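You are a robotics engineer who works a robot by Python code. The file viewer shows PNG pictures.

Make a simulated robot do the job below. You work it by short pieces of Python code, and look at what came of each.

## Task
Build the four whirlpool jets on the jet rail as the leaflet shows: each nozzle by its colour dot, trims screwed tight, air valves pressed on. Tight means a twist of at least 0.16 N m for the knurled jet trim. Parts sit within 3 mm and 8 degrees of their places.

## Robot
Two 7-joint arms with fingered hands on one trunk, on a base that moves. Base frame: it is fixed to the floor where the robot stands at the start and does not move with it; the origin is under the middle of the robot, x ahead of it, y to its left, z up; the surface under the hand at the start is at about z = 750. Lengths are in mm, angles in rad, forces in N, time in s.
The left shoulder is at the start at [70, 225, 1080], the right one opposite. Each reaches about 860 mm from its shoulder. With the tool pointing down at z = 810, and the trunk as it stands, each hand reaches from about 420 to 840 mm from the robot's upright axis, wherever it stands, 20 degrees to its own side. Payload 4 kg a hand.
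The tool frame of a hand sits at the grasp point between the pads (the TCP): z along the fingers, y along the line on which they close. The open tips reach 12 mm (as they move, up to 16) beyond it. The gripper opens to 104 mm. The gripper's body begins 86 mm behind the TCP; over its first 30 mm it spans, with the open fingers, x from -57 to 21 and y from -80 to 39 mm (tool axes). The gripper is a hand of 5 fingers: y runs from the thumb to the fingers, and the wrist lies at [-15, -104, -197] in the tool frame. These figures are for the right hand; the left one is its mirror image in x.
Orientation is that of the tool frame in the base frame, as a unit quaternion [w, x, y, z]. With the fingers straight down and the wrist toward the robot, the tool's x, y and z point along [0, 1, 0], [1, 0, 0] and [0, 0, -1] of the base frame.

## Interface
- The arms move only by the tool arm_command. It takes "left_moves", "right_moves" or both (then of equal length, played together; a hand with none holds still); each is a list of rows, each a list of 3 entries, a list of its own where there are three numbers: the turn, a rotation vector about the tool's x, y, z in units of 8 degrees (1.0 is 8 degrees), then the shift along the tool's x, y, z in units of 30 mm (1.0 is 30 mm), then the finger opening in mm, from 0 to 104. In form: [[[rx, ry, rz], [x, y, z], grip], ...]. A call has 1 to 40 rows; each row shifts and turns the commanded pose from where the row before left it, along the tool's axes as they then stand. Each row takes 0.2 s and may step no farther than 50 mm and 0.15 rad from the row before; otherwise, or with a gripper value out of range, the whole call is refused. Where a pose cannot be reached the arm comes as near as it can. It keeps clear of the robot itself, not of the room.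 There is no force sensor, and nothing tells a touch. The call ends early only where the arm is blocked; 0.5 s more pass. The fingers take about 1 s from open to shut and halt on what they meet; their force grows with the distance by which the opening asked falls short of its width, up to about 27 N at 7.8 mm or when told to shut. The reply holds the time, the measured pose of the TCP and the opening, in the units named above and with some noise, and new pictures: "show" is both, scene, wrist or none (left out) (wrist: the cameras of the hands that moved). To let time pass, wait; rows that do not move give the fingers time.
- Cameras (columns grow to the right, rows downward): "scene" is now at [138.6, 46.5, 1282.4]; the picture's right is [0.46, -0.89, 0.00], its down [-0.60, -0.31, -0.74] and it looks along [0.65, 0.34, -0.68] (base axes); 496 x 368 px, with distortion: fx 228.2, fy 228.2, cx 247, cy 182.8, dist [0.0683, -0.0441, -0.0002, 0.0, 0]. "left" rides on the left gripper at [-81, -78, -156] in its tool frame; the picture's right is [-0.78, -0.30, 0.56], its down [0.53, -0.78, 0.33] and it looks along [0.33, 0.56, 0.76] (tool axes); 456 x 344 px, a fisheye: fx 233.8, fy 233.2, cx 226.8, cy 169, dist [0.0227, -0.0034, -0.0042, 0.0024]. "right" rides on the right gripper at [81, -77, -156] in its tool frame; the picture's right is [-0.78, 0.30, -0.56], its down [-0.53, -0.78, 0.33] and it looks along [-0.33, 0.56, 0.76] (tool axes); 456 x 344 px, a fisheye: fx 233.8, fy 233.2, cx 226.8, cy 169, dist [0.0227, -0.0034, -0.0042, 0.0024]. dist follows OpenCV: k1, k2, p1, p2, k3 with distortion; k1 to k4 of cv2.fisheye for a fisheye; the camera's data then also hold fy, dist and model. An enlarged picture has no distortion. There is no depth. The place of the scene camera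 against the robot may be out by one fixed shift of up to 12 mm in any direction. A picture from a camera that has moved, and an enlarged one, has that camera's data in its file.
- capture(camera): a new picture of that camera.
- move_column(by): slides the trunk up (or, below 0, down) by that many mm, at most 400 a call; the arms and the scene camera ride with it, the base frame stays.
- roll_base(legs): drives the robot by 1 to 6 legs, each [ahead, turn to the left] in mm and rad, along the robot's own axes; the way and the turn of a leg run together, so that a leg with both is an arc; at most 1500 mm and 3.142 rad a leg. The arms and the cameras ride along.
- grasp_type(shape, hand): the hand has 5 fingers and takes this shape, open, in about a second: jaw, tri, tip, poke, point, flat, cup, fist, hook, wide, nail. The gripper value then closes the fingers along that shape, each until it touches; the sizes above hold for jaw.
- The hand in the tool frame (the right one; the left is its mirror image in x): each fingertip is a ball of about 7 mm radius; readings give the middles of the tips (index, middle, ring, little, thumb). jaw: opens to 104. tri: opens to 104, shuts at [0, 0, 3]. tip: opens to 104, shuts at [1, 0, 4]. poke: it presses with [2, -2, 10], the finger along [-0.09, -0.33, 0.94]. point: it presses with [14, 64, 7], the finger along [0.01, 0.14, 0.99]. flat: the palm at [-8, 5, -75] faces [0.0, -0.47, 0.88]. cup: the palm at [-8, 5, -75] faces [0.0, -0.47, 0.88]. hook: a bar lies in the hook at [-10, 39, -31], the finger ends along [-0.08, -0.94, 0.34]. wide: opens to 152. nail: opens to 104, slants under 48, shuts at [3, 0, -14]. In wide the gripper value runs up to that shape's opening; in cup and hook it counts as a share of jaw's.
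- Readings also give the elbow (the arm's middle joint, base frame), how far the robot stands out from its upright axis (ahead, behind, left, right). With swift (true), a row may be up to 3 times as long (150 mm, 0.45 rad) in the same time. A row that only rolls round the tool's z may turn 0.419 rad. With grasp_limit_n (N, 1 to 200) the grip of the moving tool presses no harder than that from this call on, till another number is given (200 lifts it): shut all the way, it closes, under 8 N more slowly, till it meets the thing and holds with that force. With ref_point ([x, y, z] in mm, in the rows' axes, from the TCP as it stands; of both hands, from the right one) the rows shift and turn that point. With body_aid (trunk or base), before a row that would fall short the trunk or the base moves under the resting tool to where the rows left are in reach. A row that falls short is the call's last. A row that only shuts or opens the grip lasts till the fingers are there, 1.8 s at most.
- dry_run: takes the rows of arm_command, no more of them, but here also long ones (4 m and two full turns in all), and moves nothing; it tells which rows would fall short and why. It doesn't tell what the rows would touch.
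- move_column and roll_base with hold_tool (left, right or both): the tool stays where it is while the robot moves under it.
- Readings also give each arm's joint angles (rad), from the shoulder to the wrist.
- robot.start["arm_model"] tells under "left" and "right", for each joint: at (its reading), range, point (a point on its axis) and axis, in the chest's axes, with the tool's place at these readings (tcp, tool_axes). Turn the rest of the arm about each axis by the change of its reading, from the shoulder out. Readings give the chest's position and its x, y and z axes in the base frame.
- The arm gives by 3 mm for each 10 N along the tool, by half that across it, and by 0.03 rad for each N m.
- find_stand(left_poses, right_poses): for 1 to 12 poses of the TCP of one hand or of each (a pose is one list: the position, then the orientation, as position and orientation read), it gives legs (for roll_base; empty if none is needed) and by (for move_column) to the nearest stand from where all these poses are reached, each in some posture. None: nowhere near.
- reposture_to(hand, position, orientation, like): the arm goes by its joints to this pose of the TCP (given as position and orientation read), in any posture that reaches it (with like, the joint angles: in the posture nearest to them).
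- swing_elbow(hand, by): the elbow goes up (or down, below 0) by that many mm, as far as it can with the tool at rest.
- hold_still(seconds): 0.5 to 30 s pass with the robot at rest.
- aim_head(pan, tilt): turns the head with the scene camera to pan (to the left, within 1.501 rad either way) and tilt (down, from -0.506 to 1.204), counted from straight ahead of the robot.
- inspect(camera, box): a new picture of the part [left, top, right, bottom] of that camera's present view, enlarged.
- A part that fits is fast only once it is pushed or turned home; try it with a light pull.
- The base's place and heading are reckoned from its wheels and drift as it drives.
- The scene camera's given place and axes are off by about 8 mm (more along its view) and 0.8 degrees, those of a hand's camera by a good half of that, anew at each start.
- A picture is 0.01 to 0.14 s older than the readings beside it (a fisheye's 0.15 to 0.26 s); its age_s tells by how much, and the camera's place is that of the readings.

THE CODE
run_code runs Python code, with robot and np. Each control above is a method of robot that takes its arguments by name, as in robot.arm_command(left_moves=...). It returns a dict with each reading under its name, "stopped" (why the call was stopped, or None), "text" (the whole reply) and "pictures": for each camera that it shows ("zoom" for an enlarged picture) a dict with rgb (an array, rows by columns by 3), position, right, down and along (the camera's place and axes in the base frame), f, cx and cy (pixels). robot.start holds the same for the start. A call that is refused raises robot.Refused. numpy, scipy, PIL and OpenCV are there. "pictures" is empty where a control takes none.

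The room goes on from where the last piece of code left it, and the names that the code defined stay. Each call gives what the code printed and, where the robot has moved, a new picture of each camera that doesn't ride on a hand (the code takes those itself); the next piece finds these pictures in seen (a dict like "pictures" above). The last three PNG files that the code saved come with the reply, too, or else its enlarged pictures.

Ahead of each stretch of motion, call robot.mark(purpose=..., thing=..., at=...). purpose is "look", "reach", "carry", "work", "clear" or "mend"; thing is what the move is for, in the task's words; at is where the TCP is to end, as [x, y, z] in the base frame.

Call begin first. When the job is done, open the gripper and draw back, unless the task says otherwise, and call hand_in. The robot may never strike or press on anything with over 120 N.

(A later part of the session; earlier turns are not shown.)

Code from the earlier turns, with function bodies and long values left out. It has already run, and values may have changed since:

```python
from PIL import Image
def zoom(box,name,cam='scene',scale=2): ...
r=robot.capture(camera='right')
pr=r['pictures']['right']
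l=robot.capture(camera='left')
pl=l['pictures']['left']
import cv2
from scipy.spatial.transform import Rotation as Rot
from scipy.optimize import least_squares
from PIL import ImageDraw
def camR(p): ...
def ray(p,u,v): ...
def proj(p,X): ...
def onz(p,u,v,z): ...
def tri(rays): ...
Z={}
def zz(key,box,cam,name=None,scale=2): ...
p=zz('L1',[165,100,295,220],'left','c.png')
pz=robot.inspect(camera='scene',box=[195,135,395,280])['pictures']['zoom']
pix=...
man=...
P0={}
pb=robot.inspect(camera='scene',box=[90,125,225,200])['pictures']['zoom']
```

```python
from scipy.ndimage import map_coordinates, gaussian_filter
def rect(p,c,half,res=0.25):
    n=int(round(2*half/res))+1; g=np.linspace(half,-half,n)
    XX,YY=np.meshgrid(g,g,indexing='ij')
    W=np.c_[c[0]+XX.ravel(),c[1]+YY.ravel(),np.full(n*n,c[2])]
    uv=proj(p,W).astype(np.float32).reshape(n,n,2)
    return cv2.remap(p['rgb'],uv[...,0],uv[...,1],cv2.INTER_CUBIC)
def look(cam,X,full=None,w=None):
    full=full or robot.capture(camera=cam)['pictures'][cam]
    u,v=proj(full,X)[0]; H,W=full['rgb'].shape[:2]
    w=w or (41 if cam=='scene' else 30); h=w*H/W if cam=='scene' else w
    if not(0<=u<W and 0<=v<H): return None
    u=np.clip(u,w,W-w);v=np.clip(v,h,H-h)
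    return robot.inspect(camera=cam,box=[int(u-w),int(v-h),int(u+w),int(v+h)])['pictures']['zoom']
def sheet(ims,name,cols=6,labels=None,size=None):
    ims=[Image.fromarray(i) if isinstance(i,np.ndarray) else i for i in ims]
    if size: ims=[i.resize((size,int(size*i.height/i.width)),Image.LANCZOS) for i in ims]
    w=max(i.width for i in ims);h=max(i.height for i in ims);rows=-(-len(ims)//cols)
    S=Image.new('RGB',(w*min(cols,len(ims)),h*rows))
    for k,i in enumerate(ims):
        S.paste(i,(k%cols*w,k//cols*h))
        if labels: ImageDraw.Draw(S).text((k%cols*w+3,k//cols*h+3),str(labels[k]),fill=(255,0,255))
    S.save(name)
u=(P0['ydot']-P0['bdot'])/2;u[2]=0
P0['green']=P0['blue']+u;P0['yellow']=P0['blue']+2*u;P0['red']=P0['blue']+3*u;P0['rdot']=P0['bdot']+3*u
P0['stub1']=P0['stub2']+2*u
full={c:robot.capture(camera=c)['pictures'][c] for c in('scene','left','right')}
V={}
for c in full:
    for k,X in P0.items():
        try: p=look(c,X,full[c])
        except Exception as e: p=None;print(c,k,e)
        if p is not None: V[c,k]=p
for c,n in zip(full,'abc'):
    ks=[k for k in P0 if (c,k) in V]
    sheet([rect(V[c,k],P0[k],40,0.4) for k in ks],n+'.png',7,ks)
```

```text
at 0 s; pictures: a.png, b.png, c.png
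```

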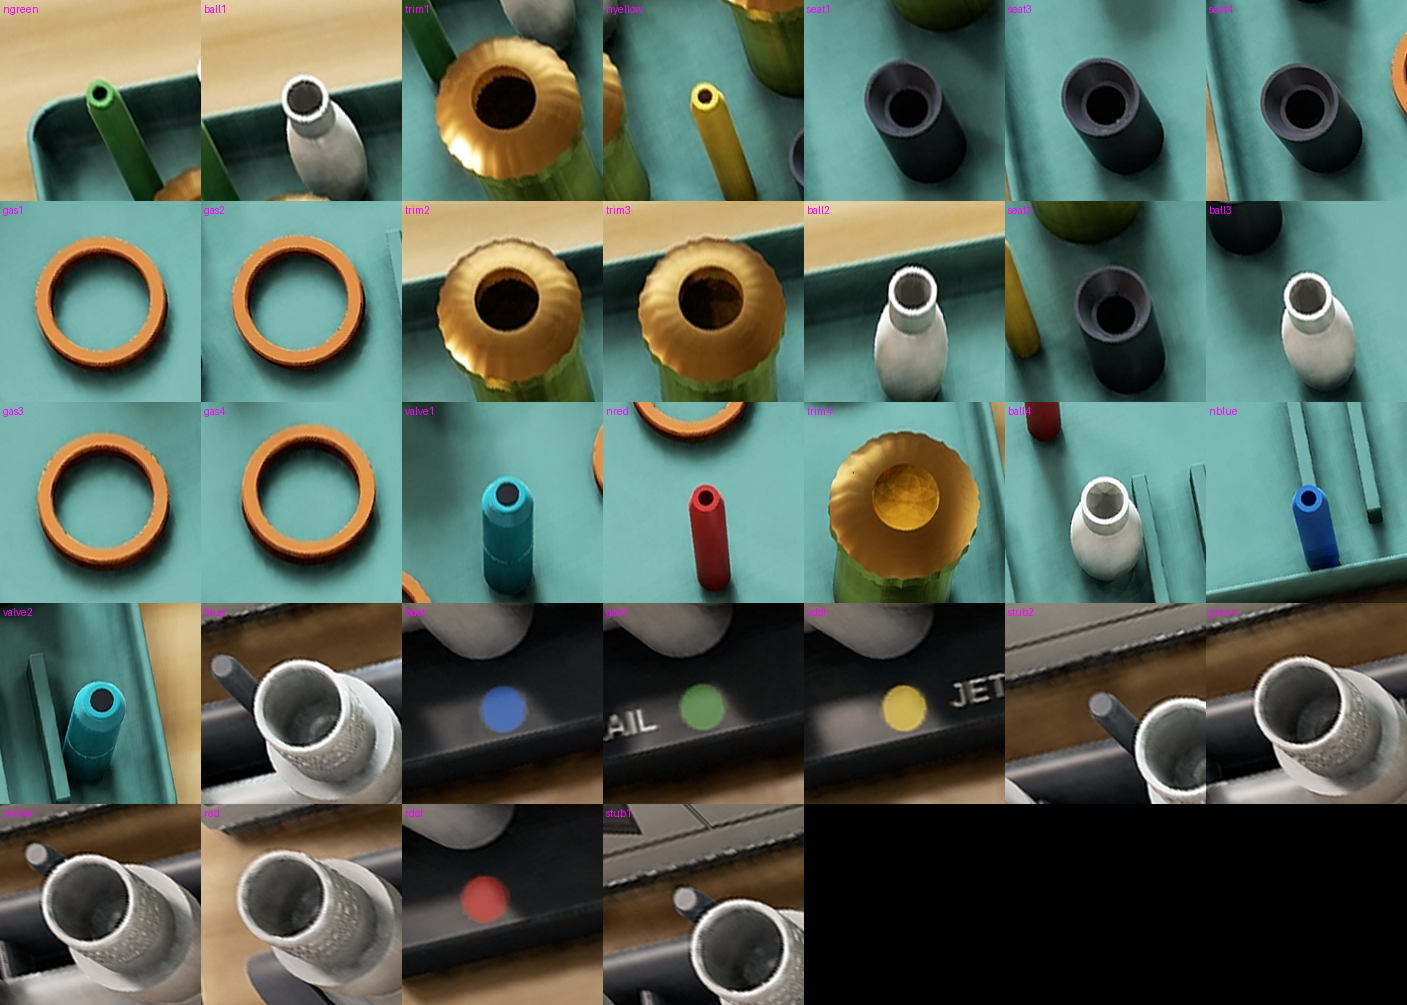

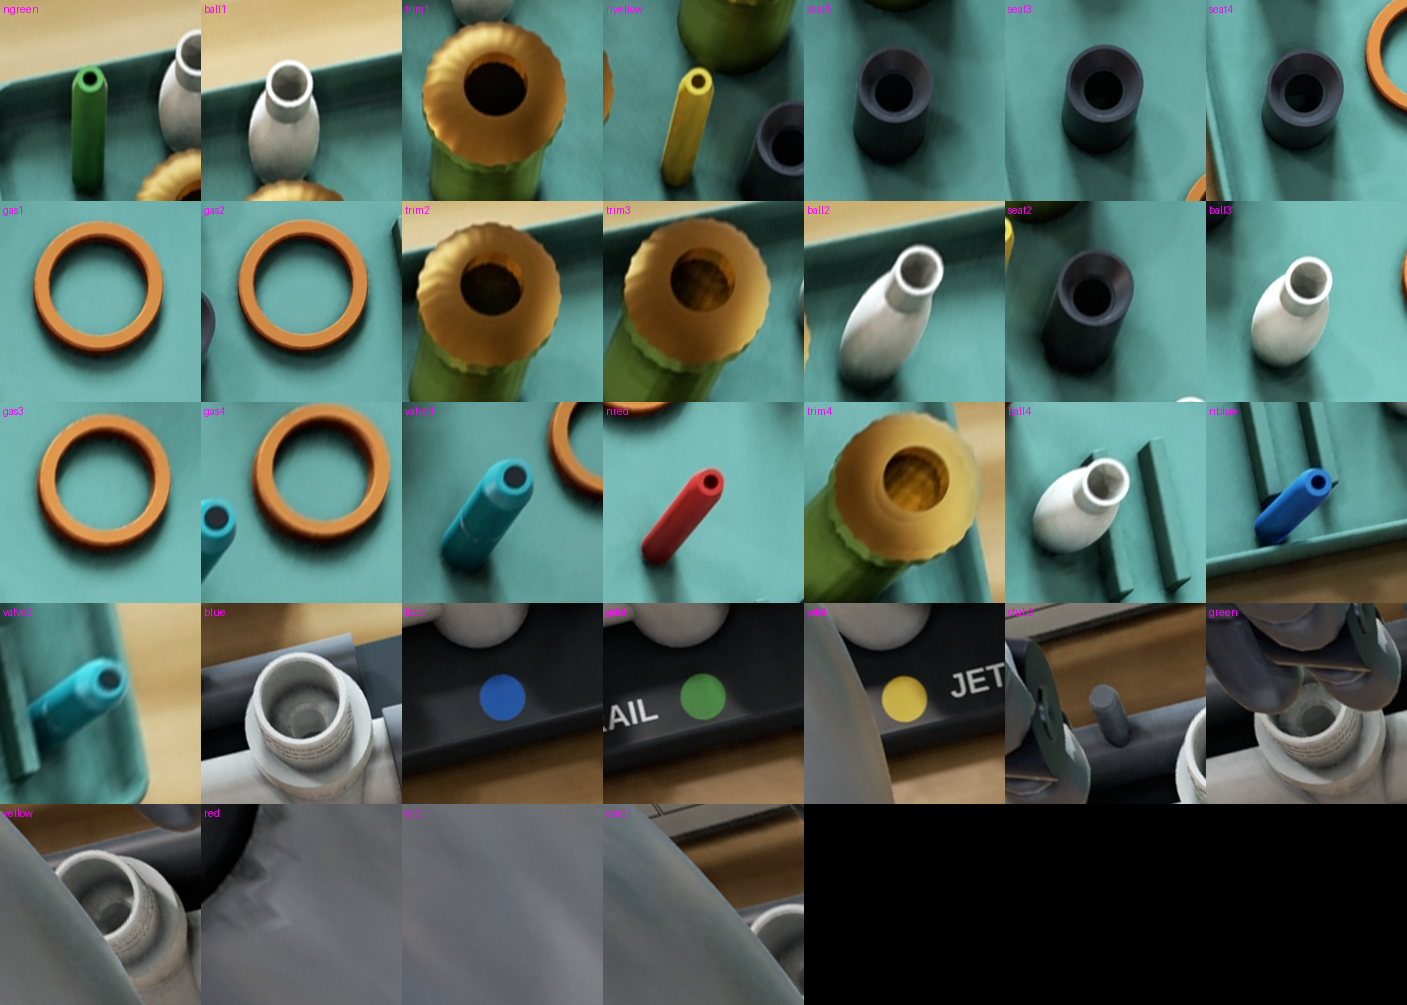

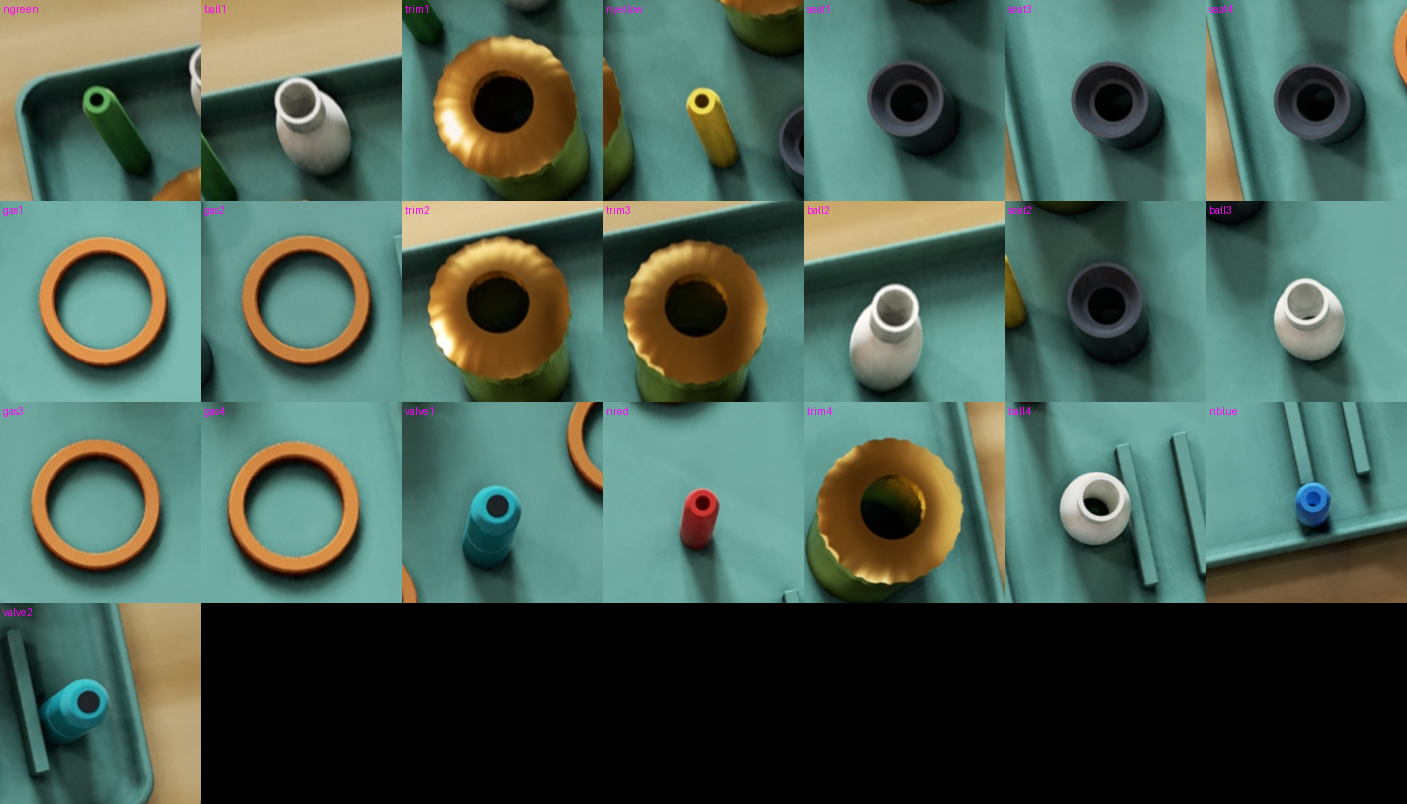

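```python
from scipy.optimize import minimize
TH=np.linspace(0,2*np.pi,90,endpoint=False)
def fitc(p,c,rs,search=9,res=0.25,sig=0.3,rtol=0.06,th=TH):
    # rs: list of (radius, sign) concentric; sign +1: brighter outside, -1 darker outside, 0 any colour change
    half=max(r for r,_ in rs)*1.1+search+2; half=round(half/res)*res
    im=rect(p,c,half,res); lab=cv2.cvtColor(im.astype(np.float32)/255,cv2.COLOR_RGB2Lab)
    gx=np.stack([gaussian_filter(lab[...,i],sig/res,order=(1,0)) for i in range(3)],-1)/res
    gy=np.stack([gaussian_filter(lab[...,i],sig/res,order=(0,1)) for i in range(3)],-1)/res
    ct,st=np.cos(th),np.sin(th)
    def sc(a,b,s):
        a=np.atleast_1d(a)[:,None];b=np.atleast_1d(b)[:,None];tot=0
        for r,sg in rs:
            I=((half+a+s*r*ct)/res).astype(np.float32);J=((half+b+s*r*st)/res).astype(np.float32)
            GX=cv2.remap(gx,J,I,cv2.INTER_LINEAR);GY=cv2.remap(gy,J,I,cv2.INTER_LINEAR)
            g=GX*ct[None,:,None]+GY*st[None,:,None];t=-GX*st[None,:,None]+GY*ct[None,:,None]
            m=np.linalg.norm(g,axis=-1) if sg==0 else np.maximum(sg*g[...,0],0)
            m=np.maximum(m-np.linalg.norm(t,axis=-1)*0.7,0)
            tot=tot+np.sqrt(m+0.3).mean(1)
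        return tot
    g=np.arange(-search,search+.01,0.35);A,B=[x.ravel() for x in np.meshgrid(g,g)]
    best=max(((lambda v:(v.max(),A[v.argmax()],B[v.argmax()],s))(sc(A,B,s)) for s in np.linspace(1-rtol,1+rtol,7)))
    x0=np.array(best[1:])
    o=minimize(lambda x:-sc(x[0],x[1],x[2])[0],x0,method='Nelder-Mead',options=dict(initial_simplex=[x0,x0+[.2,0,0],x0+[0,.2,0],x0+[0,0,.01]],xatol=.005,fatol=1e-4))
    a,b,s=o.x
    C=np.array([c[0]-a,c[1]-b,c[2]])
    ov=im.copy()
    for r,_ in rs:
        for t in TH[::3]:
            cv2.circle(ov,(int(round((half+b+s*r*np.sin(t))/res)),int(round((half+a+s*r*np.cos(t))/res))),0,(255,0,255),1)
    return C,s,-o.fun/len(rs),ov
def kind(k):
    if k.startswith('n'): return 'noz'
    if k.endswith('dot'): return 'dot'
    if k in('red','green','blue','yellow'): return 'body'
    return k[:-1]
RS=dict(noz=[(2.7,1)],ball=[(7.4,1),(9.3,-1)],trim=[(12.7,1)],seat=[(15,0)],gas=[(25.4,0),(19.6,0)],valve=[(4.5,1)],body=[(16,1),(18.3,-1)],dot=[(9.2,0)],stub=[(3.9,-1)])
F={}
bad={('left',k) for k in('green','red','rdot','stub1','yellow','stub2')}
for (c,k),p in V.items():
    if (c,k) in bad: continue
    F[c,k]=fitc(p,P0[k],RS[kind(k)],search=13 if c=='left' else 8)
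for c,n in zip(full,'abc'):
    ks=[k for k in P0 if (c,k) in F]
    sheet([F[c,k][3] for k in ks],n+'.png',7,[f'{k} {F[c,k][1]:.2f} {F[c,k][2]:.1f}' for k in ks],size=230)
```

```text
at 0 s; pictures: a.png, b.png, c.png
```

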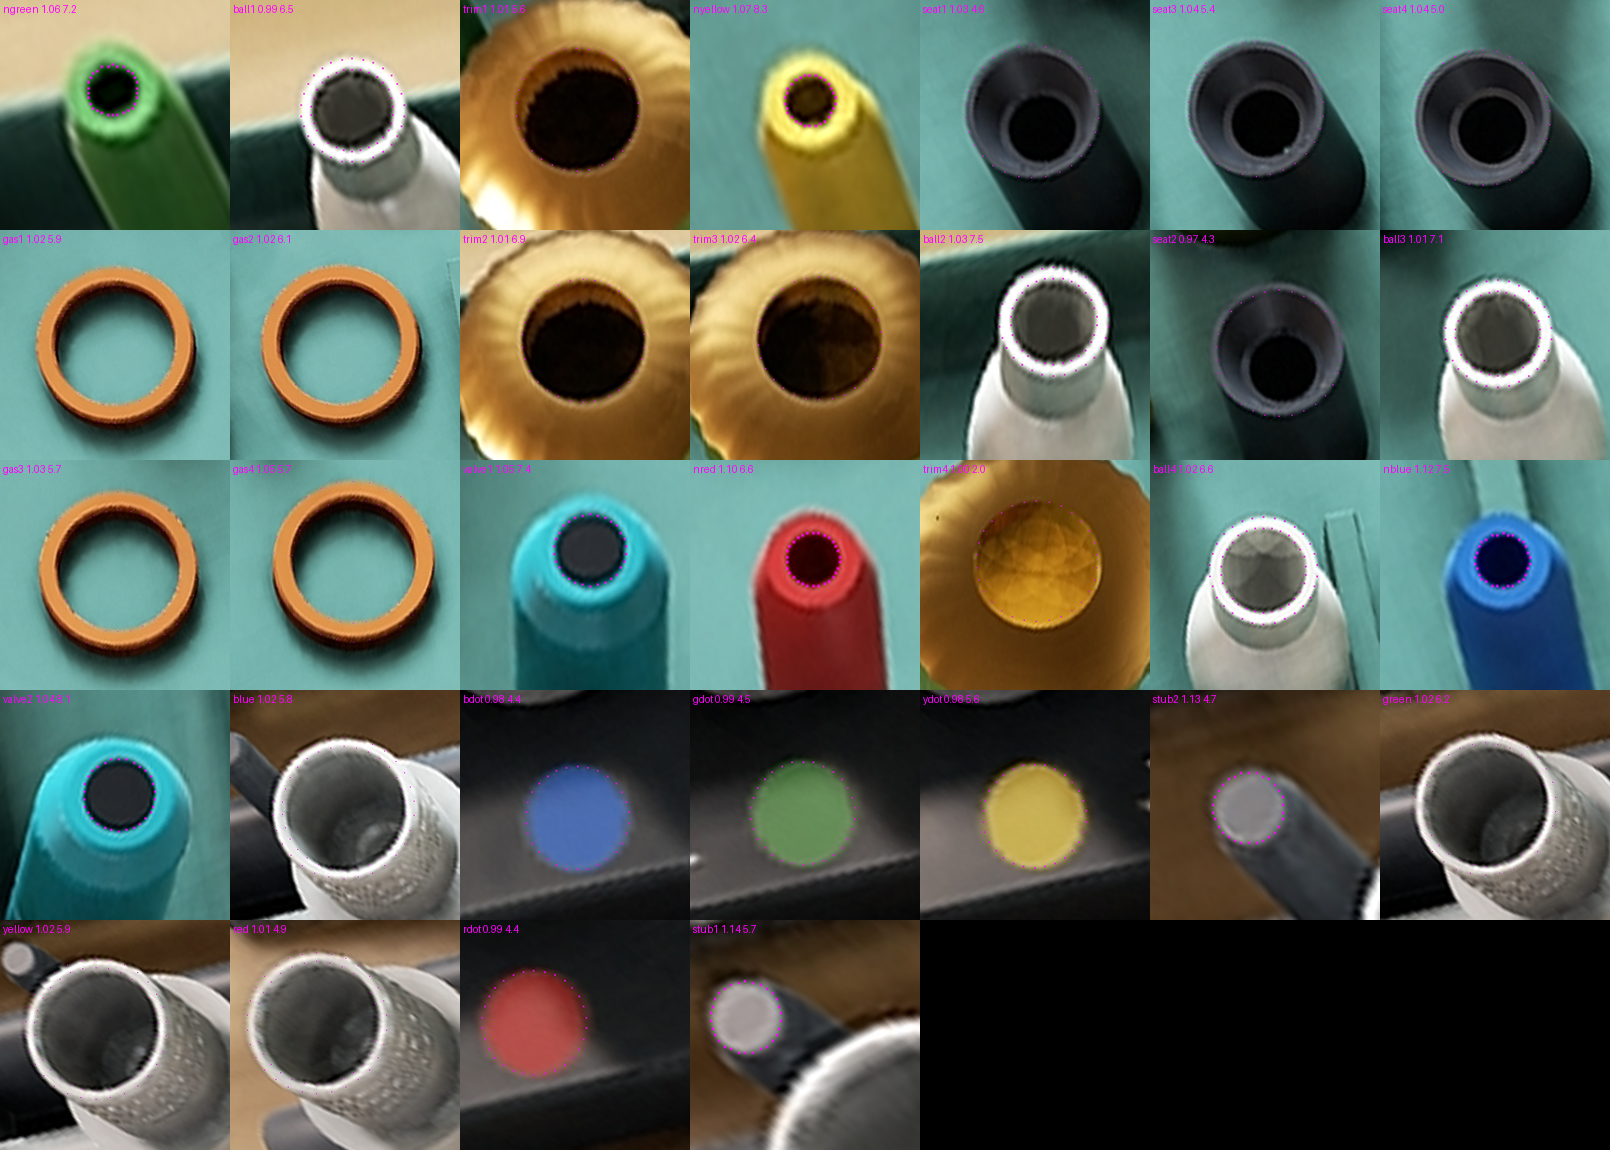

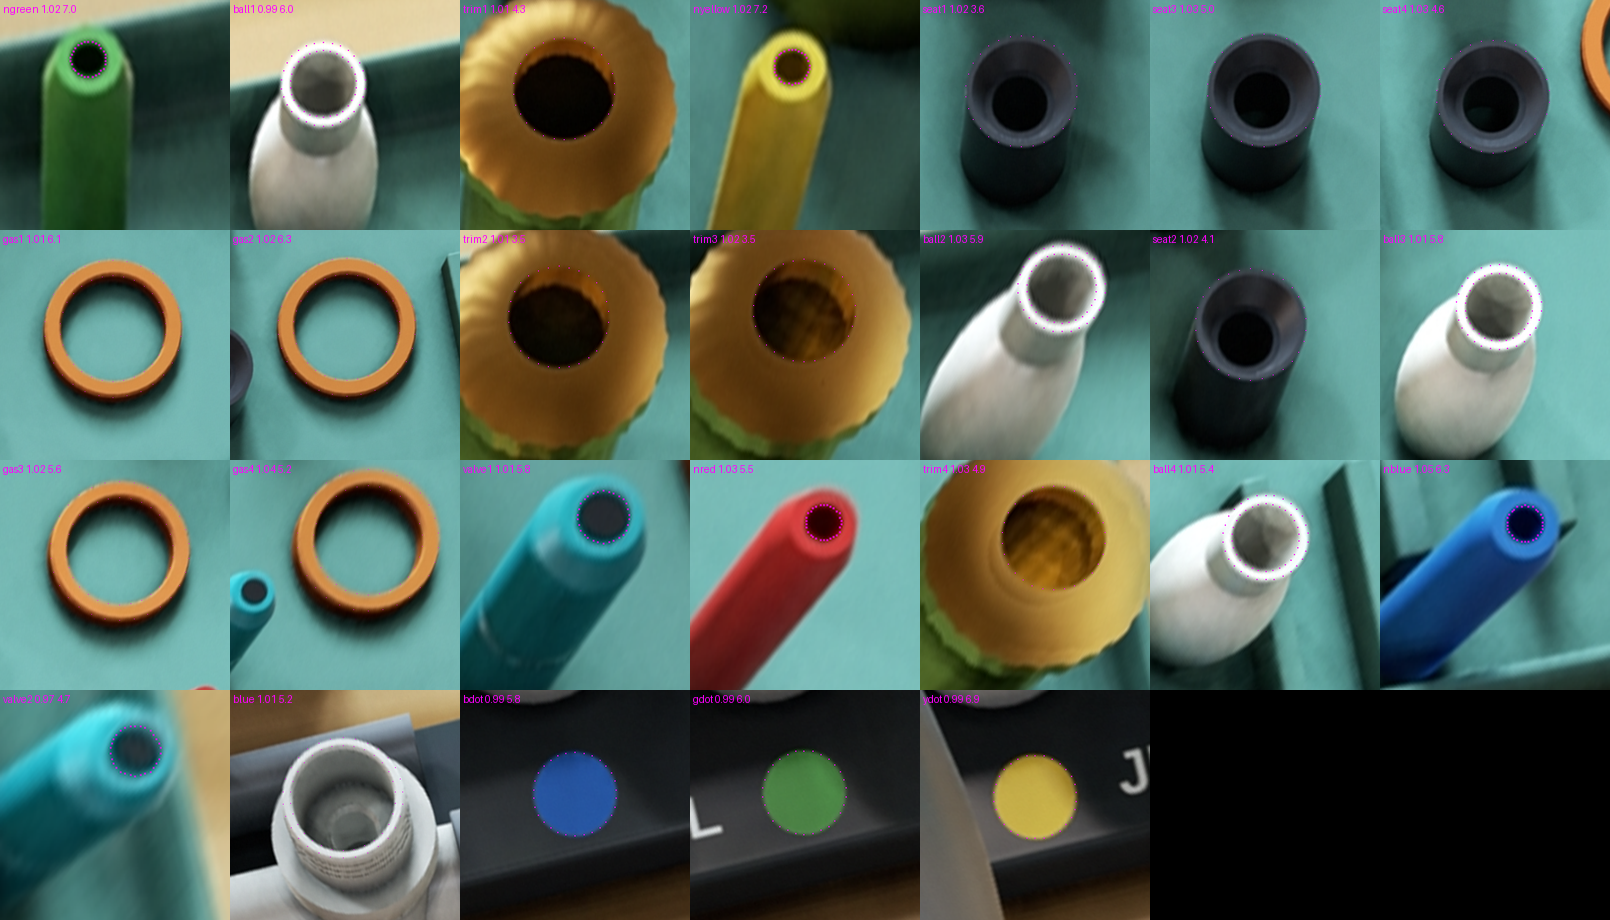

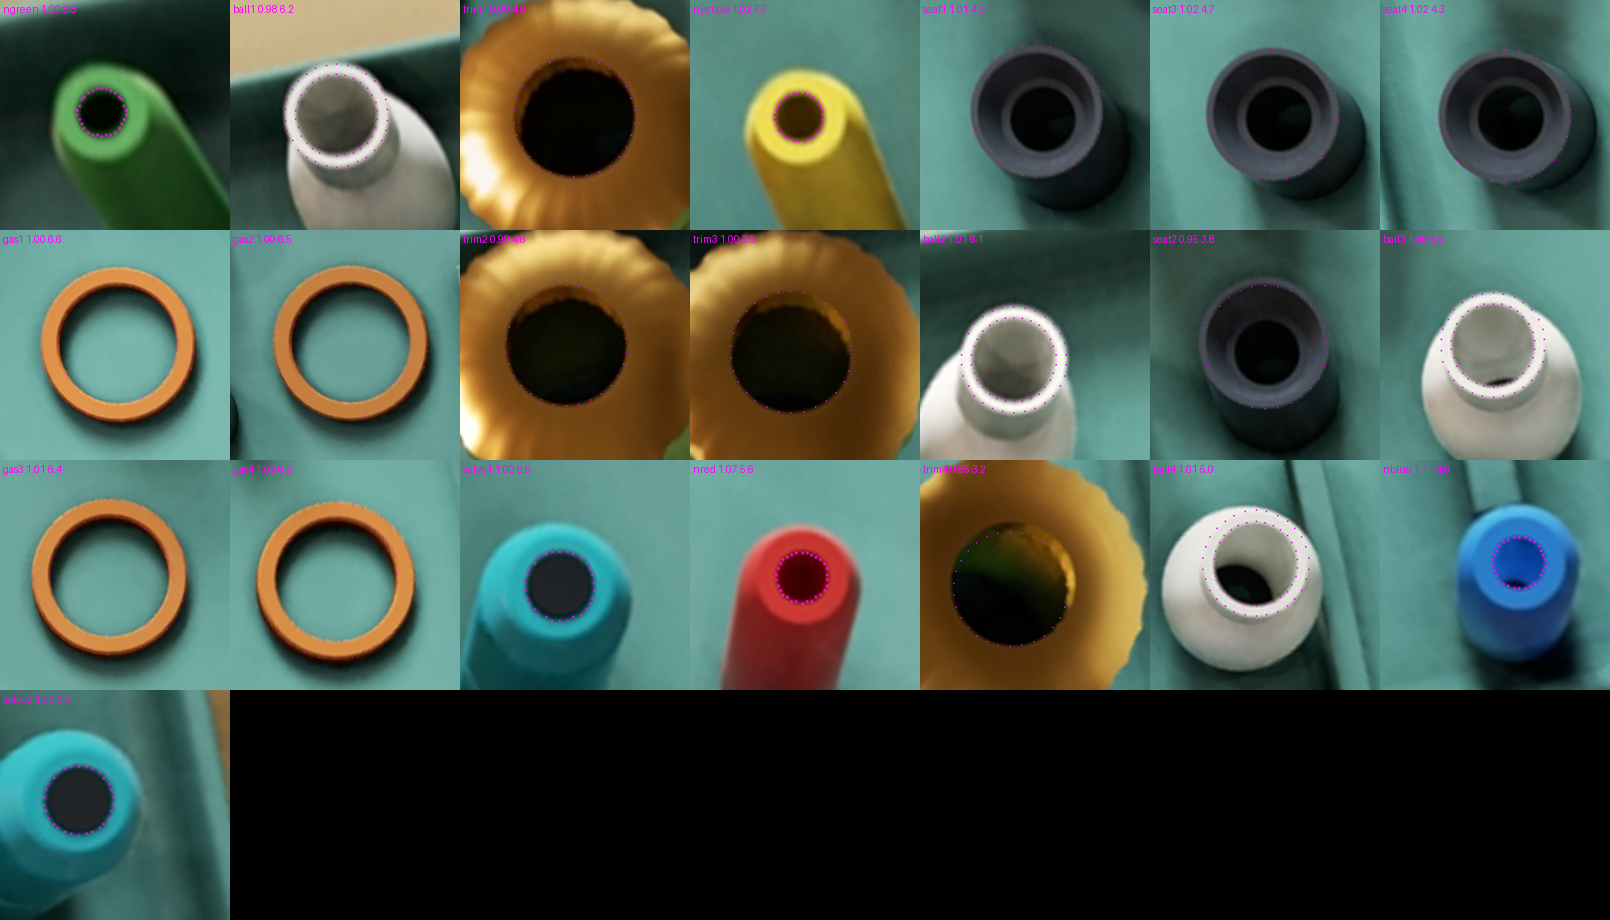

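```python
np.set_printoptions(precision=3,suppress=True,linewidth=160)
print({c:np.ptp([V[cc,k]['position'] for cc,k in V if cc==c],axis=0) for c in full})
obs=[]
for (c,k),f in F.items():
    if (c,k) in[('right','trim4'),('right','seat2'),('scene','seat2'),('scene','trim4')]: w=0.3
    else: w=1
    p=V[c,k];d=camR(p).T@(f[0]-p['position']);obs.append((c,k,d/np.linalg.norm(d),w))
keys=list(P0);kinds=sorted({kind(k) for k in keys});cams=list(full)
def unpack(x):
    cp={c:x[i*7:i*7+7] for i,c in enumerate(cams)};o=21
    zk={k:x[o+i] for i,k in enumerate(kinds)};o+=len(kinds)
    P={k:np.r_[x[o+2*i:o+2*i+2],zk[kind(k)]] for i,k in enumerate(keys)}
    return cp,zk,P
def res(x,fs=1e-4):
    cp,zk,P=unpack(x);r=[]
    for c,k,d,w in obs:
        p=V[c,k];R=camR(p)@Rot.from_rotvec(cp[c][3:6]).as_matrix();o=p['position']+camR(p)@cp[c][:3]
        e=R.T@(P[k]-o);e[:2]*=1+cp[c][6];n=np.linalg.norm(e);r+=list((e/n-d)*n/0.25*w)
    for c in cams:
        s=(np.array([7,7,9]),0.010) if c=='scene' else (np.array([2.5,2.5,4]),0.005)
        r+=list(cp[c][:3]/s[0])+list(cp[c][3:6]/s[1])+[cp[c][6]/fs]
    for seq in(['red','yellow','green','blue'],['rdot','ydot','gdot','bdot']):
        for i in(0,1): r+=list((P[seq[i]]-2*P[seq[i+1]]+P[seq[i+2]])[:2]/0.3)
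    return np.array(r)
x0=np.r_[np.zeros(21),[np.mean([P0[k][2] for k in keys if kind(k)==q]) for q in kinds],np.ravel([P0[k][:2] for k in keys])]
for fs in(0.02,1e-4):
    s=least_squares(res,x0,args=(fs,),loss='soft_l1',x_scale='jac');cp,zk,P1=unpack(s.x)
    print(fs,s.cost);[print(c,cp[c][:3],np.degrees(cp[c][3:6]),cp[c][6]) for c in cams];print(zk)
r=res(s.x)[:3*len(obs)].reshape(-1,3)
for k in keys: print(k,P1[k],[(c[0],round(np.linalg.norm(r[i])*.25/w,2)) for i,(c,kk,d,w) in enumerate(obs) if kk==k])
```

```text
{'scene': array([0., 0., 0.]), 'left': array([0., 0., 0.]), 'right': array([0., 0., 0.])}
0.02 11.32316939210773
scene [ 7.879  8.124 10.47 ] [ 0.675 -0.588 -0.44 ] 0.0030442624014749477
left [ 1.763  0.465 -1.823] [-0.184  0.025  0.164] 0.00028867601394682804
right [-0.336 -3.557 -3.842] [-0.35   0.219  0.109] -0.0012463582953454772
{'ball': np.float64(781.6120921084232), 'body': np.float64(823.0770918212143), 'dot': np.float64(763.0038718799007), 'gas': np.float64(756.5575194672416), 'noz': np.float64(787.7077184916772), 'seat': np.float64(773.687204745954), 'stub': np.float64(820.2155518349296), 'trim': np.float64(789.0080518139471), 'valve': np.float64(780.6380099655848)}
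0.0001 11.444666840239186
scene [ 8.183  8.174 12.288] [ 0.697 -0.572 -0.458] 8.732118862861509e-07
left [ 1.722  0.477 -1.671] [-0.163 -0.009  0.14 ] -4.0899628962855155e-07
right [-0.291 -3.341 -4.222] [-0.27   0.282  0.143] 8.026455509376185e-08
{'ball': np.float64(780.9826672521455), 'body': np.float64(822.5013822985251), 'dot': np.float64(762.2837097889808), 'gas': np.float64(755.814539112924), 'noz': np.float64(787.1083993793743), 'seat': np.float64(772.993849619027), 'stub': np.float64(728.9077189048448), 'trim': np.float64(788.3987039765694), 'valve': np.float64(780.044286693814)}
ngreen [787.209 371.698 787.108] [('s', np.float64(0.11)), ('l', np.float64(0.19)), ('r', np.float64(0.06))]
ball1 [805.274 327.301 780.983] [('s', np.float64(0.07)), ('l', np.float64(0.11)), ('r', np.float64(0.1))]
trim1 [732.756 325.679 788.399] [('s', np.float64(0.09)), ('l', np.float64(0.08)), ('r', np.float64(0.15))]
nyellow [732.431 263.287 787.108] [('s', np.float64(0.05)), ('l', np.float64(0.04)), ('r', np.float64(0.05))]
seat1 [659.842 329.109 772.994] [('s', np.float64(0.04)), ('l', np.float64(0.08)), ('r', np.float64(0.12))]
seat3 [569.966 324.238 772.994] [('s', np.float64(0.06)), ('l', np.float64(0.03)), ('r', np.float64(0.07))]
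seat4 [500.26  318.107 772.994] [('s', np.float64(0.06)), ('l', np.float64(0.05)), ('r', np.float64(0.06))]
gas1 [603.478 250.147 755.815] [('s', np.float64(0.14)), ('l', np.float64(0.12)), ('r', np.float64(0.01))]
gas2 [524.689 264.685 755.815] [('s', np.float64(0.04)), ('l', np.float64(0.05)), ('r', np.float64(0.07))]
trim2 [797.566 238.542 788.399] [('s', np.float64(0.1)), ('l', np.float64(0.14)), ('r', np.float64(0.07))]
trim3 [816.85  106.642 788.399] [('s', np.float64(0.08)), ('l', np.float64(0.06)), ('r', np.float64(0.01))]
ball2 [849.471  32.405 780.983] [('s', np.float64(0.11)), ('l', np.float64(0.1)), ('r', np.float64(0.12))]
seat2 [724.817 219.882 772.994] [('s', np.float64(0.57)), ('l', np.float64(0.08)), ('r', np.float64(0.72))]
ball3 [663.807 185.465 780.983] [('s', np.float64(0.05)), ('l', np.float64(0.15)), ('r', np.float64(0.07))]
gas3 [691.017 108.23  755.815] [('s', np.float64(0.1)), ('l', np.float64(0.11)), ('r', np.float64(0.07))]
gas4 [761.663  -6.084 755.815] [('s', np.float64(0.07)), ('l', np.float64(0.17)), ('r', np.float64(0.06))]
valve1 [717.288  53.393 780.044] [('s', np.float64(0.08)), ('l', np.float64(0.08)), ('r', np.float64(0.05))]
nred [609.684  97.458 787.108] [('s', np.float64(0.04)), ('l', np.float64(0.06)), ('r', np.float64(0.08))]
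trim4 [654.522 -32.125 788.399] [('s', np.float64(0.51)), ('l', np.float64(0.04)), ('r', np.float64(0.81))]
ball4 [555.336  70.312 780.983] [('s', np.float64(0.1)), ('l', np.float64(0.03)), ('r', np.float64(0.12))]
nblue [497.38  128.485 787.108] [('s', np.float64(0.1)), ('l', np.float64(0.09)), ('r', np.float64(0.01))]
valve2 [569.154 -71.459 780.044] [('s', np.float64(0.07)), ('l', np.float64(0.07)), ('r', np.float64(0.06))]
blue [599.874 495.892 822.501] [('s', np.float64(0.05)), ('l', np.float64(0.07))]
bdot [558.652 486.068 762.284] [('s', np.float64(0.1)), ('l', np.float64(0.04))]
gdot [535.98  580.413 762.284] [('s', np.float64(0.18)), ('l', np.float64(0.03))]
ydot [513.357 674.688 762.284] [('s', np.float64(0.16)), ('l', np.float64(0.06))]
stub2 [714.32  630.134 728.908] [('s', np.float64(0.0))]
green [577.065 590.087 822.501] [('s', np.float64(0.14))]
yellow [554.33  684.319 822.501] [('s', np.float64(0.05))]
red [531.66  778.571 822.501] [('s', np.float64(0.08))]
rdot [490.706 769.042 762.284] [('s', np.float64(0.09))]
stub1 [662.622 845.279 728.908] [('s', np.float64(0.0))]
at 0 s; pictures: none, as the robot has not moved
```

```python
CP={c:cp[c][:6].copy() for c in cams}
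def corr(p,c):
    q=dict(p);R0=camR(p);R=R0@Rot.from_rotvec(CP[c][3:6]).as_matrix()
    q['position']=np.array(p['position'])+R0@CP[c][:3];q['right'],q['down'],q['along']=R.T;return q
S=corr(full['scene'],'scene');L=corr(full['left'],'left');Rr=corr(full['right'],'right')
for n,uv in dict(tabFL=(2,223),tabFR=(451,348),tabBR=(389,149),tabmid=(220,289)).items(): print(n,onz(S,*uv,749))
L1=corr(Z['L1'],'left');R1=corr(Z['R1'],'right')
h=lambda u,v:(u/2-.25,v/2-.25)
print('leaf BR',tri([ray(L1,*h(454,174)),ray(R1,*h(368,318))]))
print('plate FR top',tri([ray(L1,*h(818,322)),ray(R1,*h(252,618))]))
print('plate BR top',tri([ray(L1,*h(608,137)),ray(R1,*h(417,435))]))
print('stub2',tri([ray(L1,*h(389,326)),ray(R1,*h(29,257))]))
ps=corr(V['scene','stub2'],'scene');u_=proj(V['scene','stub2'],F['scene','stub2'][0])[0]
print('stub2',tri([ray(L1,*h(389,326)),ray(R1,*h(29,257)),ray(ps,*u_)]))
pa=corr(robot.inspect(camera='scene',box=[105,55,225,160])['pictures']['zoom'],'scene')
print('leaf BL',onz(pa,70,305,750),'BR',onz(pa,408,349,750))
print('leaf TR',tri([ray(pa,433,52),ray(L,303/2,96/2)]),'TL',tri([ray(pa,68,27),ray(L,138/2,318/2)]))
im=rect(S,[600,350,749],650,1.3);Image.fromarray(im).save('a.png')
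```

```text
tabFL [182.115 841.67  749.   ]
tabFR [ 429.209 -239.133  749.   ]
tabBR [1103.598  -86.648  749.   ]
tabmid [315.983 201.359 749.   ]
leaf BR (array([738.363, 522.287, 745.961]), [np.float64(0.8333224334430641), np.float64(0.8333224334429078)])
plate FR top (array([560.84 , 424.415, 757.417]), [np.float64(0.8087547945460163), np.float64(0.8087547945460518)])
plate BR top (array([685.707, 454.464, 760.034]), [np.float64(0.2907058594333858), np.float64(0.29070585943336263)])
stub2 (array([642.318, 555.552, 796.425]), [np.float64(0.31854356811603496), np.float64(0.3185435681159613)])
stub2 (array([642.094, 555.335, 796.975]), [np.float64(0.49900624024726387), np.float64(0.2154599660812285), np.float64(0.32223304035762584)])
leaf BL [619.392 924.799 750.   ] BR [734.647 518.208 750.   ]
leaf TR (array([ 876.345,  553.21 , 1013.108]), [np.float64(3.524137496290172), np.float64(3.524137496290181)]) TL (array([ 751.801,  940.479, 1025.   ]), [np.float64(3.605927725227551), np.float64(3.6059277252276885)])
at 0 s; pictures: a.png
```

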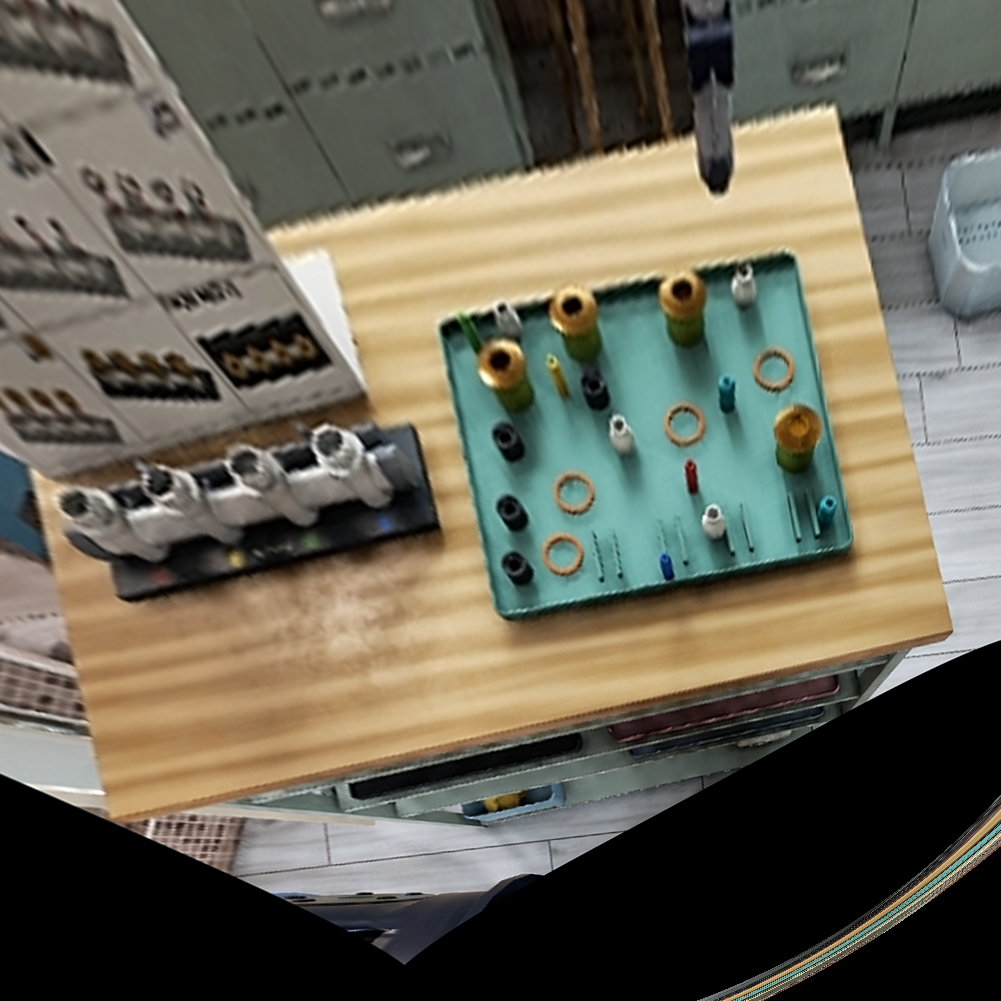

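```python
AM=robot.start['arm_model']
def fk(hand,q,allp=False):
    m=AM[hand];R=np.eye(3);t=np.zeros(3);pts=[];axs=[]
    for i in range(7):
        a=np.array(m['axis'][i]);a=a/np.linalg.norm(a);p=np.array(m['point'][i])
        pts.append(R@p+t);axs.append(R@a)
        Ri=Rot.from_rotvec(a*(q[i]-m['at'][i])).as_matrix()
        t=R@(p-Ri@p)+t;R=R@Ri
    T=R@np.array(m['tcp'])+t;O=R@np.array(m['tool_axes']).T
    return (T,O,np.array(pts),np.array(axs)) if allp else (T,O)
def Rdown(yaw):
    return Rot.from_euler('z',yaw,degrees=True).as_matrix()@np.array([[0,1,0],[1,0,0],[0,0,-1.]])
def ik(hand,T,O,q0,it=60):
    lo,hi=np.array(AM[hand]['range']).T;q=np.array(q0,float);mid=(lo+hi)/2
    for k in range(it):
        t,o,pts,axs=fk(hand,q,True)
        e=np.r_[(T-t)/200,Rot.from_matrix(O@o.T).as_rotvec()]
        if np.linalg.norm(e)<2e-3 and k>8: break
        J=np.r_[np.cross(axs,t-pts).T/200,axs.T]
        Ji=J.T@np.linalg.inv(J@J.T+2e-3*np.eye(6))
        g=-((q-mid)/((hi-lo)/2))**5*0.15*(k<it-15)
        dq=Ji@e+(np.eye(7)-Ji@J)@g
        dq*=min(1,0.4/np.abs(dq).max());q=np.clip(q+dq,lo+.02,hi-.02)
    return q,np.linalg.norm(e),pts[3]
def stand_eval(hand,x,y,h,dz,pts,yaws):
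    Rb=Rot.from_euler('z',h,degrees=True).as_matrix();out={}
    for k,X in pts.items():
        T=Rb.T@(np.array(X)-[x,y,1080+dz]);s=''
        sh=np.array([70,225 if hand=='left' else -225]);az=np.degrees(np.arctan2(T[1]-sh[1],T[0]-sh[0]))
        q0,e,_=ik(hand,T,Rdown(az),[0.6,0.9,0.8,1.4,1.4,-1.2,0.3] if hand=='left' else [0.6,0.9,-0.8,1.4,-1.4,1.2,-0.3])
        ok={}
        i0=int(np.argmin(np.abs(np.array(yaws)-h-az)))
        for rng in(range(i0,len(yaws)),range(i0,-1,-1)):
            q=q0
            for i in rng:
                q2,e,el=ik(hand,T,Rdown(yaws[i]-h),q,40)
                if e>5e-3: break
                q=q2;ok[i]=el[2]+1080+dz
        v=[yaws[i] for i in ok]
        print(k,'az',round(az+h),'d',round(np.linalg.norm(T[:2]-sh)),'yaw',(min(v),max(v)) if v else None,'elbow z',round(min(ok.values())) if v else None,q0.round(2))
pts={k:P1[k]+[0,0,20] for k in['red','blue']}|{k:P1[k]*[1,1,0]+[0,0,770] for k in['ball2','ngreen','ball1','valve2','nblue','seat4','gas4']}
yaws=list(range(-180,181,15))
print('left');stand_eval('left',10,95,-27,60,pts,yaws)
print('right');stand_eval('right',-20,340,53,60,pts,yaws)
```

```text
left
red az 55 d 627 yaw (-15, 150) elbow z 932 [-0.32  0.81  1.3   1.31  0.36 -1.35  0.3 ]
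blue az 29 d 485 yaw (-165, 75) elbow z 913 [-0.32  0.72  0.78  1.95  0.46 -1.52  0.59]
ball2 az -19 d 713 yaw (-30, 0) elbow z 1006 [ 1.09  0.24 -0.37  0.44  0.38 -0.85  0.1 ]
ngreen az 10 d 622 yaw (-60, 90) elbow z 923 [ 0.4   0.76  0.05  1.23  0.43 -1.14  0.4 ]
ball1 az 6 d 634 yaw (-60, 90) elbow z 930 [ 0.51  0.72 -0.05  1.16  0.43 -1.12  0.37]
valve2 az -40 d 518 yaw (-180, 60) elbow z 857 [ 0.45  0.24 -0.5   1.72  0.24 -1.38  0.31]
nblue az -23 d 350 yaw (-180, 75) elbow z 810 [-0.14  0.32 -0.04  2.29  0.15 -1.49  0.3 ]
seat4 az 9 d 330 yaw (-180, 120) elbow z 810 [-0.4   0.26  0.48  2.35  0.17 -1.46  0.43]
gas4 az -25 d 646 yaw (-75, 45) elbow z 929 [ 0.79  0.31 -0.42  1.08  0.35 -1.12  0.27]
right
red az 58 d 614 yaw (-45, 75) elbow z 1083 [ 1.29  0.61 -1.43  1.38 -2.25  1.02 -2.32]
blue az 31 d 462 yaw (-180, 60) elbow z 1081 [ 0.93  1.37 -1.19  2.03 -2.4   1.12 -1.9 ]
ball2 az -19 d 687 yaw (-60, -15) elbow z 1076 [ 0.38  1.55 -1.18  0.78 -1.41  0.44 -2.47]
ngreen az 11 d 596 yaw (-90, 30) elbow z 1062 [ 0.8   1.36 -1.17  1.37 -2.26  0.77 -2.06]
ball1 az 6 d 607 yaw (-90, 30) elbow z 1059 [ 0.75  1.41 -1.15  1.31 -2.21  0.73 -2.07]
valve2 az -42 d 495 yaw (-180, 105) elbow z 1123 [ 0.75  2.14 -2.06  1.81 -2.82  0.47 -0.62]
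nblue az -24 d 324 yaw None elbow z None [ 1.01  2.12 -2.1   2.37 -2.84  1.03 -0.8 ]
seat4 az 11 d 304 yaw None elbow z None [ 0.47  1.72 -1.38  2.42 -2.84  1.13 -1.05]
gas4 az -25 d 620 yaw (-105, 45) elbow z 1083 [ 0.3   1.81 -1.46  1.24 -1.9   0.24 -1.61]
at 0 s; pictures: none, as the robot has not moved
```

```python
q=np.array([0.6,0.9,0.8,1.4,1.4,-1.2,0.3]);print(fk('left',q),fk('right',q))
def stand_eval(hand,x,y,h,dz,pts,yaws):
    Rb=Rot.from_euler('z',h,degrees=True).as_matrix();out={}
    for k,X in pts.items():
        T=Rb.T@(np.array(X)-[x,y,1080+dz]);s=''
        sh=np.array([70,225 if hand=='left' else -225]);az=np.degrees(np.arctan2(T[1]-sh[1],T[0]-sh[0]))
        q0,e,_=ik(hand,T,Rdown(az),[0.6,0.9,0.3,1.4,0.8,-1.2,0.3])
        ok={}
        i0=int(np.argmin(np.abs(np.array(yaws)-h-az)))
        for rng in(range(i0,len(yaws)),range(i0,-1,-1)):
            q=q0
            for i in rng:
                q2,e,el=ik(hand,T,Rdown(yaws[i]-h),q,40)
                if e>5e-3: break
                q=q2;ok[i]=el[2]+1080+dz
        v=[yaws[i] for i in ok]
        print(k,'az',round(az+h),'d',round(np.linalg.norm(T[:2]-sh)),'yaw',(min(v),max(v)) if v else None,'elbow z',round(min(ok.values())) if v else None,q0.round(2))
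yaws=list(range(-180,241,15))
for st in[(-20,340,53,40),(-30,400,43,40)]:
    print(st);stand_eval('right',*st,pts,yaws)
def draw(p,W,name,sc=3):
    im=Image.fromarray(p['rgb']).resize((p['rgb'].shape[1]*sc,p['rgb'].shape[0]*sc),Image.LANCZOS);d=ImageDraw.Draw(im)
    for u,v in proj(p,W): u=(u+.5)*sc;v=(v+.5)*sc;d.ellipse([u-1.5,v-1.5,u+1.5,v+1.5],fill=(255,0,255))
    im.save(name)
W=np.vstack([np.c_[270*np.cos(TH),270*np.sin(TH),np.full(90,z)] for z in(50,250)])
draw(Rr,W,'a.png',2);draw(L,W,'b.png',2);draw(S,W[np.r_[0:30,90:120]],'c.png',2)
```

```text
(array([509.629, 628.301,  91.962]), array([[ 0.152,  0.592,  0.791],
       [ 0.535,  0.623, -0.57 ],
       [-0.831,  0.51 , -0.222]])) (array([ 509.786, -628.734,   91.443]), array([[-0.152,  0.593,  0.791],
       [ 0.535, -0.624,  0.57 ],
       [ 0.831,  0.51 , -0.222]]))
(-20, 340, 53, 40)
red az 58 d 614 yaw (-45, 135) elbow z 937 [ 0.87  0.36 -0.59  1.4   0.47 -1.38  0.41]
blue az 31 d 462 yaw (-75, 240) elbow z 925 [ 0.19  0.85 -0.02  2.05  0.53 -1.56  0.69]
ball2 az -19 d 687 yaw (-75, 15) elbow z 958 [-0.02  1.02  0.79  0.83  0.5  -1.02  0.28]
ngreen az 11 d 596 yaw (-90, 90) elbow z 904 [ 0.2   0.84  0.2   1.4   0.47 -1.22  0.49]
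ball1 az 6 d 607 yaw (-90, 90) elbow z 909 [ 0.16  0.86  0.28  1.35  0.48 -1.2   0.48]
valve2 az -42 d 495 yaw (-180, 135) elbow z 824 [-0.52  0.31  1.47  1.84  0.32 -1.43  0.44]
nblue az -24 d 324 yaw (-180, 210) elbow z 789 [-0.66  0.06  1.05  2.41  0.24 -1.49  0.65]
seat4 az 11 d 304 yaw (-90, 240) elbow z 791 [-0.58  0.38  0.52  2.46  0.22 -1.48  0.66]
gas4 az -25 d 620 yaw (-120, 45) elbow z 895 [-0.29  0.76  1.15  1.28  0.38 -1.23  0.34]
(-30, 400, 43, 40)
red az 54 d 611 yaw (-45, 135) elbow z 937 [ 0.89  0.28 -0.67  1.41  0.47 -1.39  0.41]
blue az 27 d 475 yaw (-90, 225) elbow z 921 [ 0.33  0.79 -0.17  2.    0.52 -1.56  0.65]
ball2 az -20 d 720 yaw (-45, -15) elbow z 1002 [ 0.62  1.06  0.23  0.43  0.52 -0.87  0.13]
ngreen az 8 d 619 yaw (-75, 75) elbow z 911 [ 0.43  0.77 -0.    1.28  0.45 -1.2   0.42]
ball1 az 4 d 632 yaw (-75, 75) elbow z 918 [ 0.42  0.81  0.05  1.21  0.47 -1.17  0.41]
valve2 az -42 d 530 yaw (-180, 90) elbow z 842 [-0.45  0.48  1.31  1.7   0.34 -1.38  0.42]
nblue az -26 d 358 yaw (-180, 210) elbow z 791 [-0.59  0.24  0.96  2.31  0.28 -1.49  0.63]
seat4 az 6 d 327 yaw (-105, 240) elbow z 790 [-0.49  0.48  0.44  2.4   0.25 -1.48  0.67]
gas4 az -26 d 654 yaw (-90, 30) elbow z 932 [-0.11  0.93  0.8   1.07  0.47 -1.12  0.36]
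at 0 s; pictures: a.png, b.png, c.png
```

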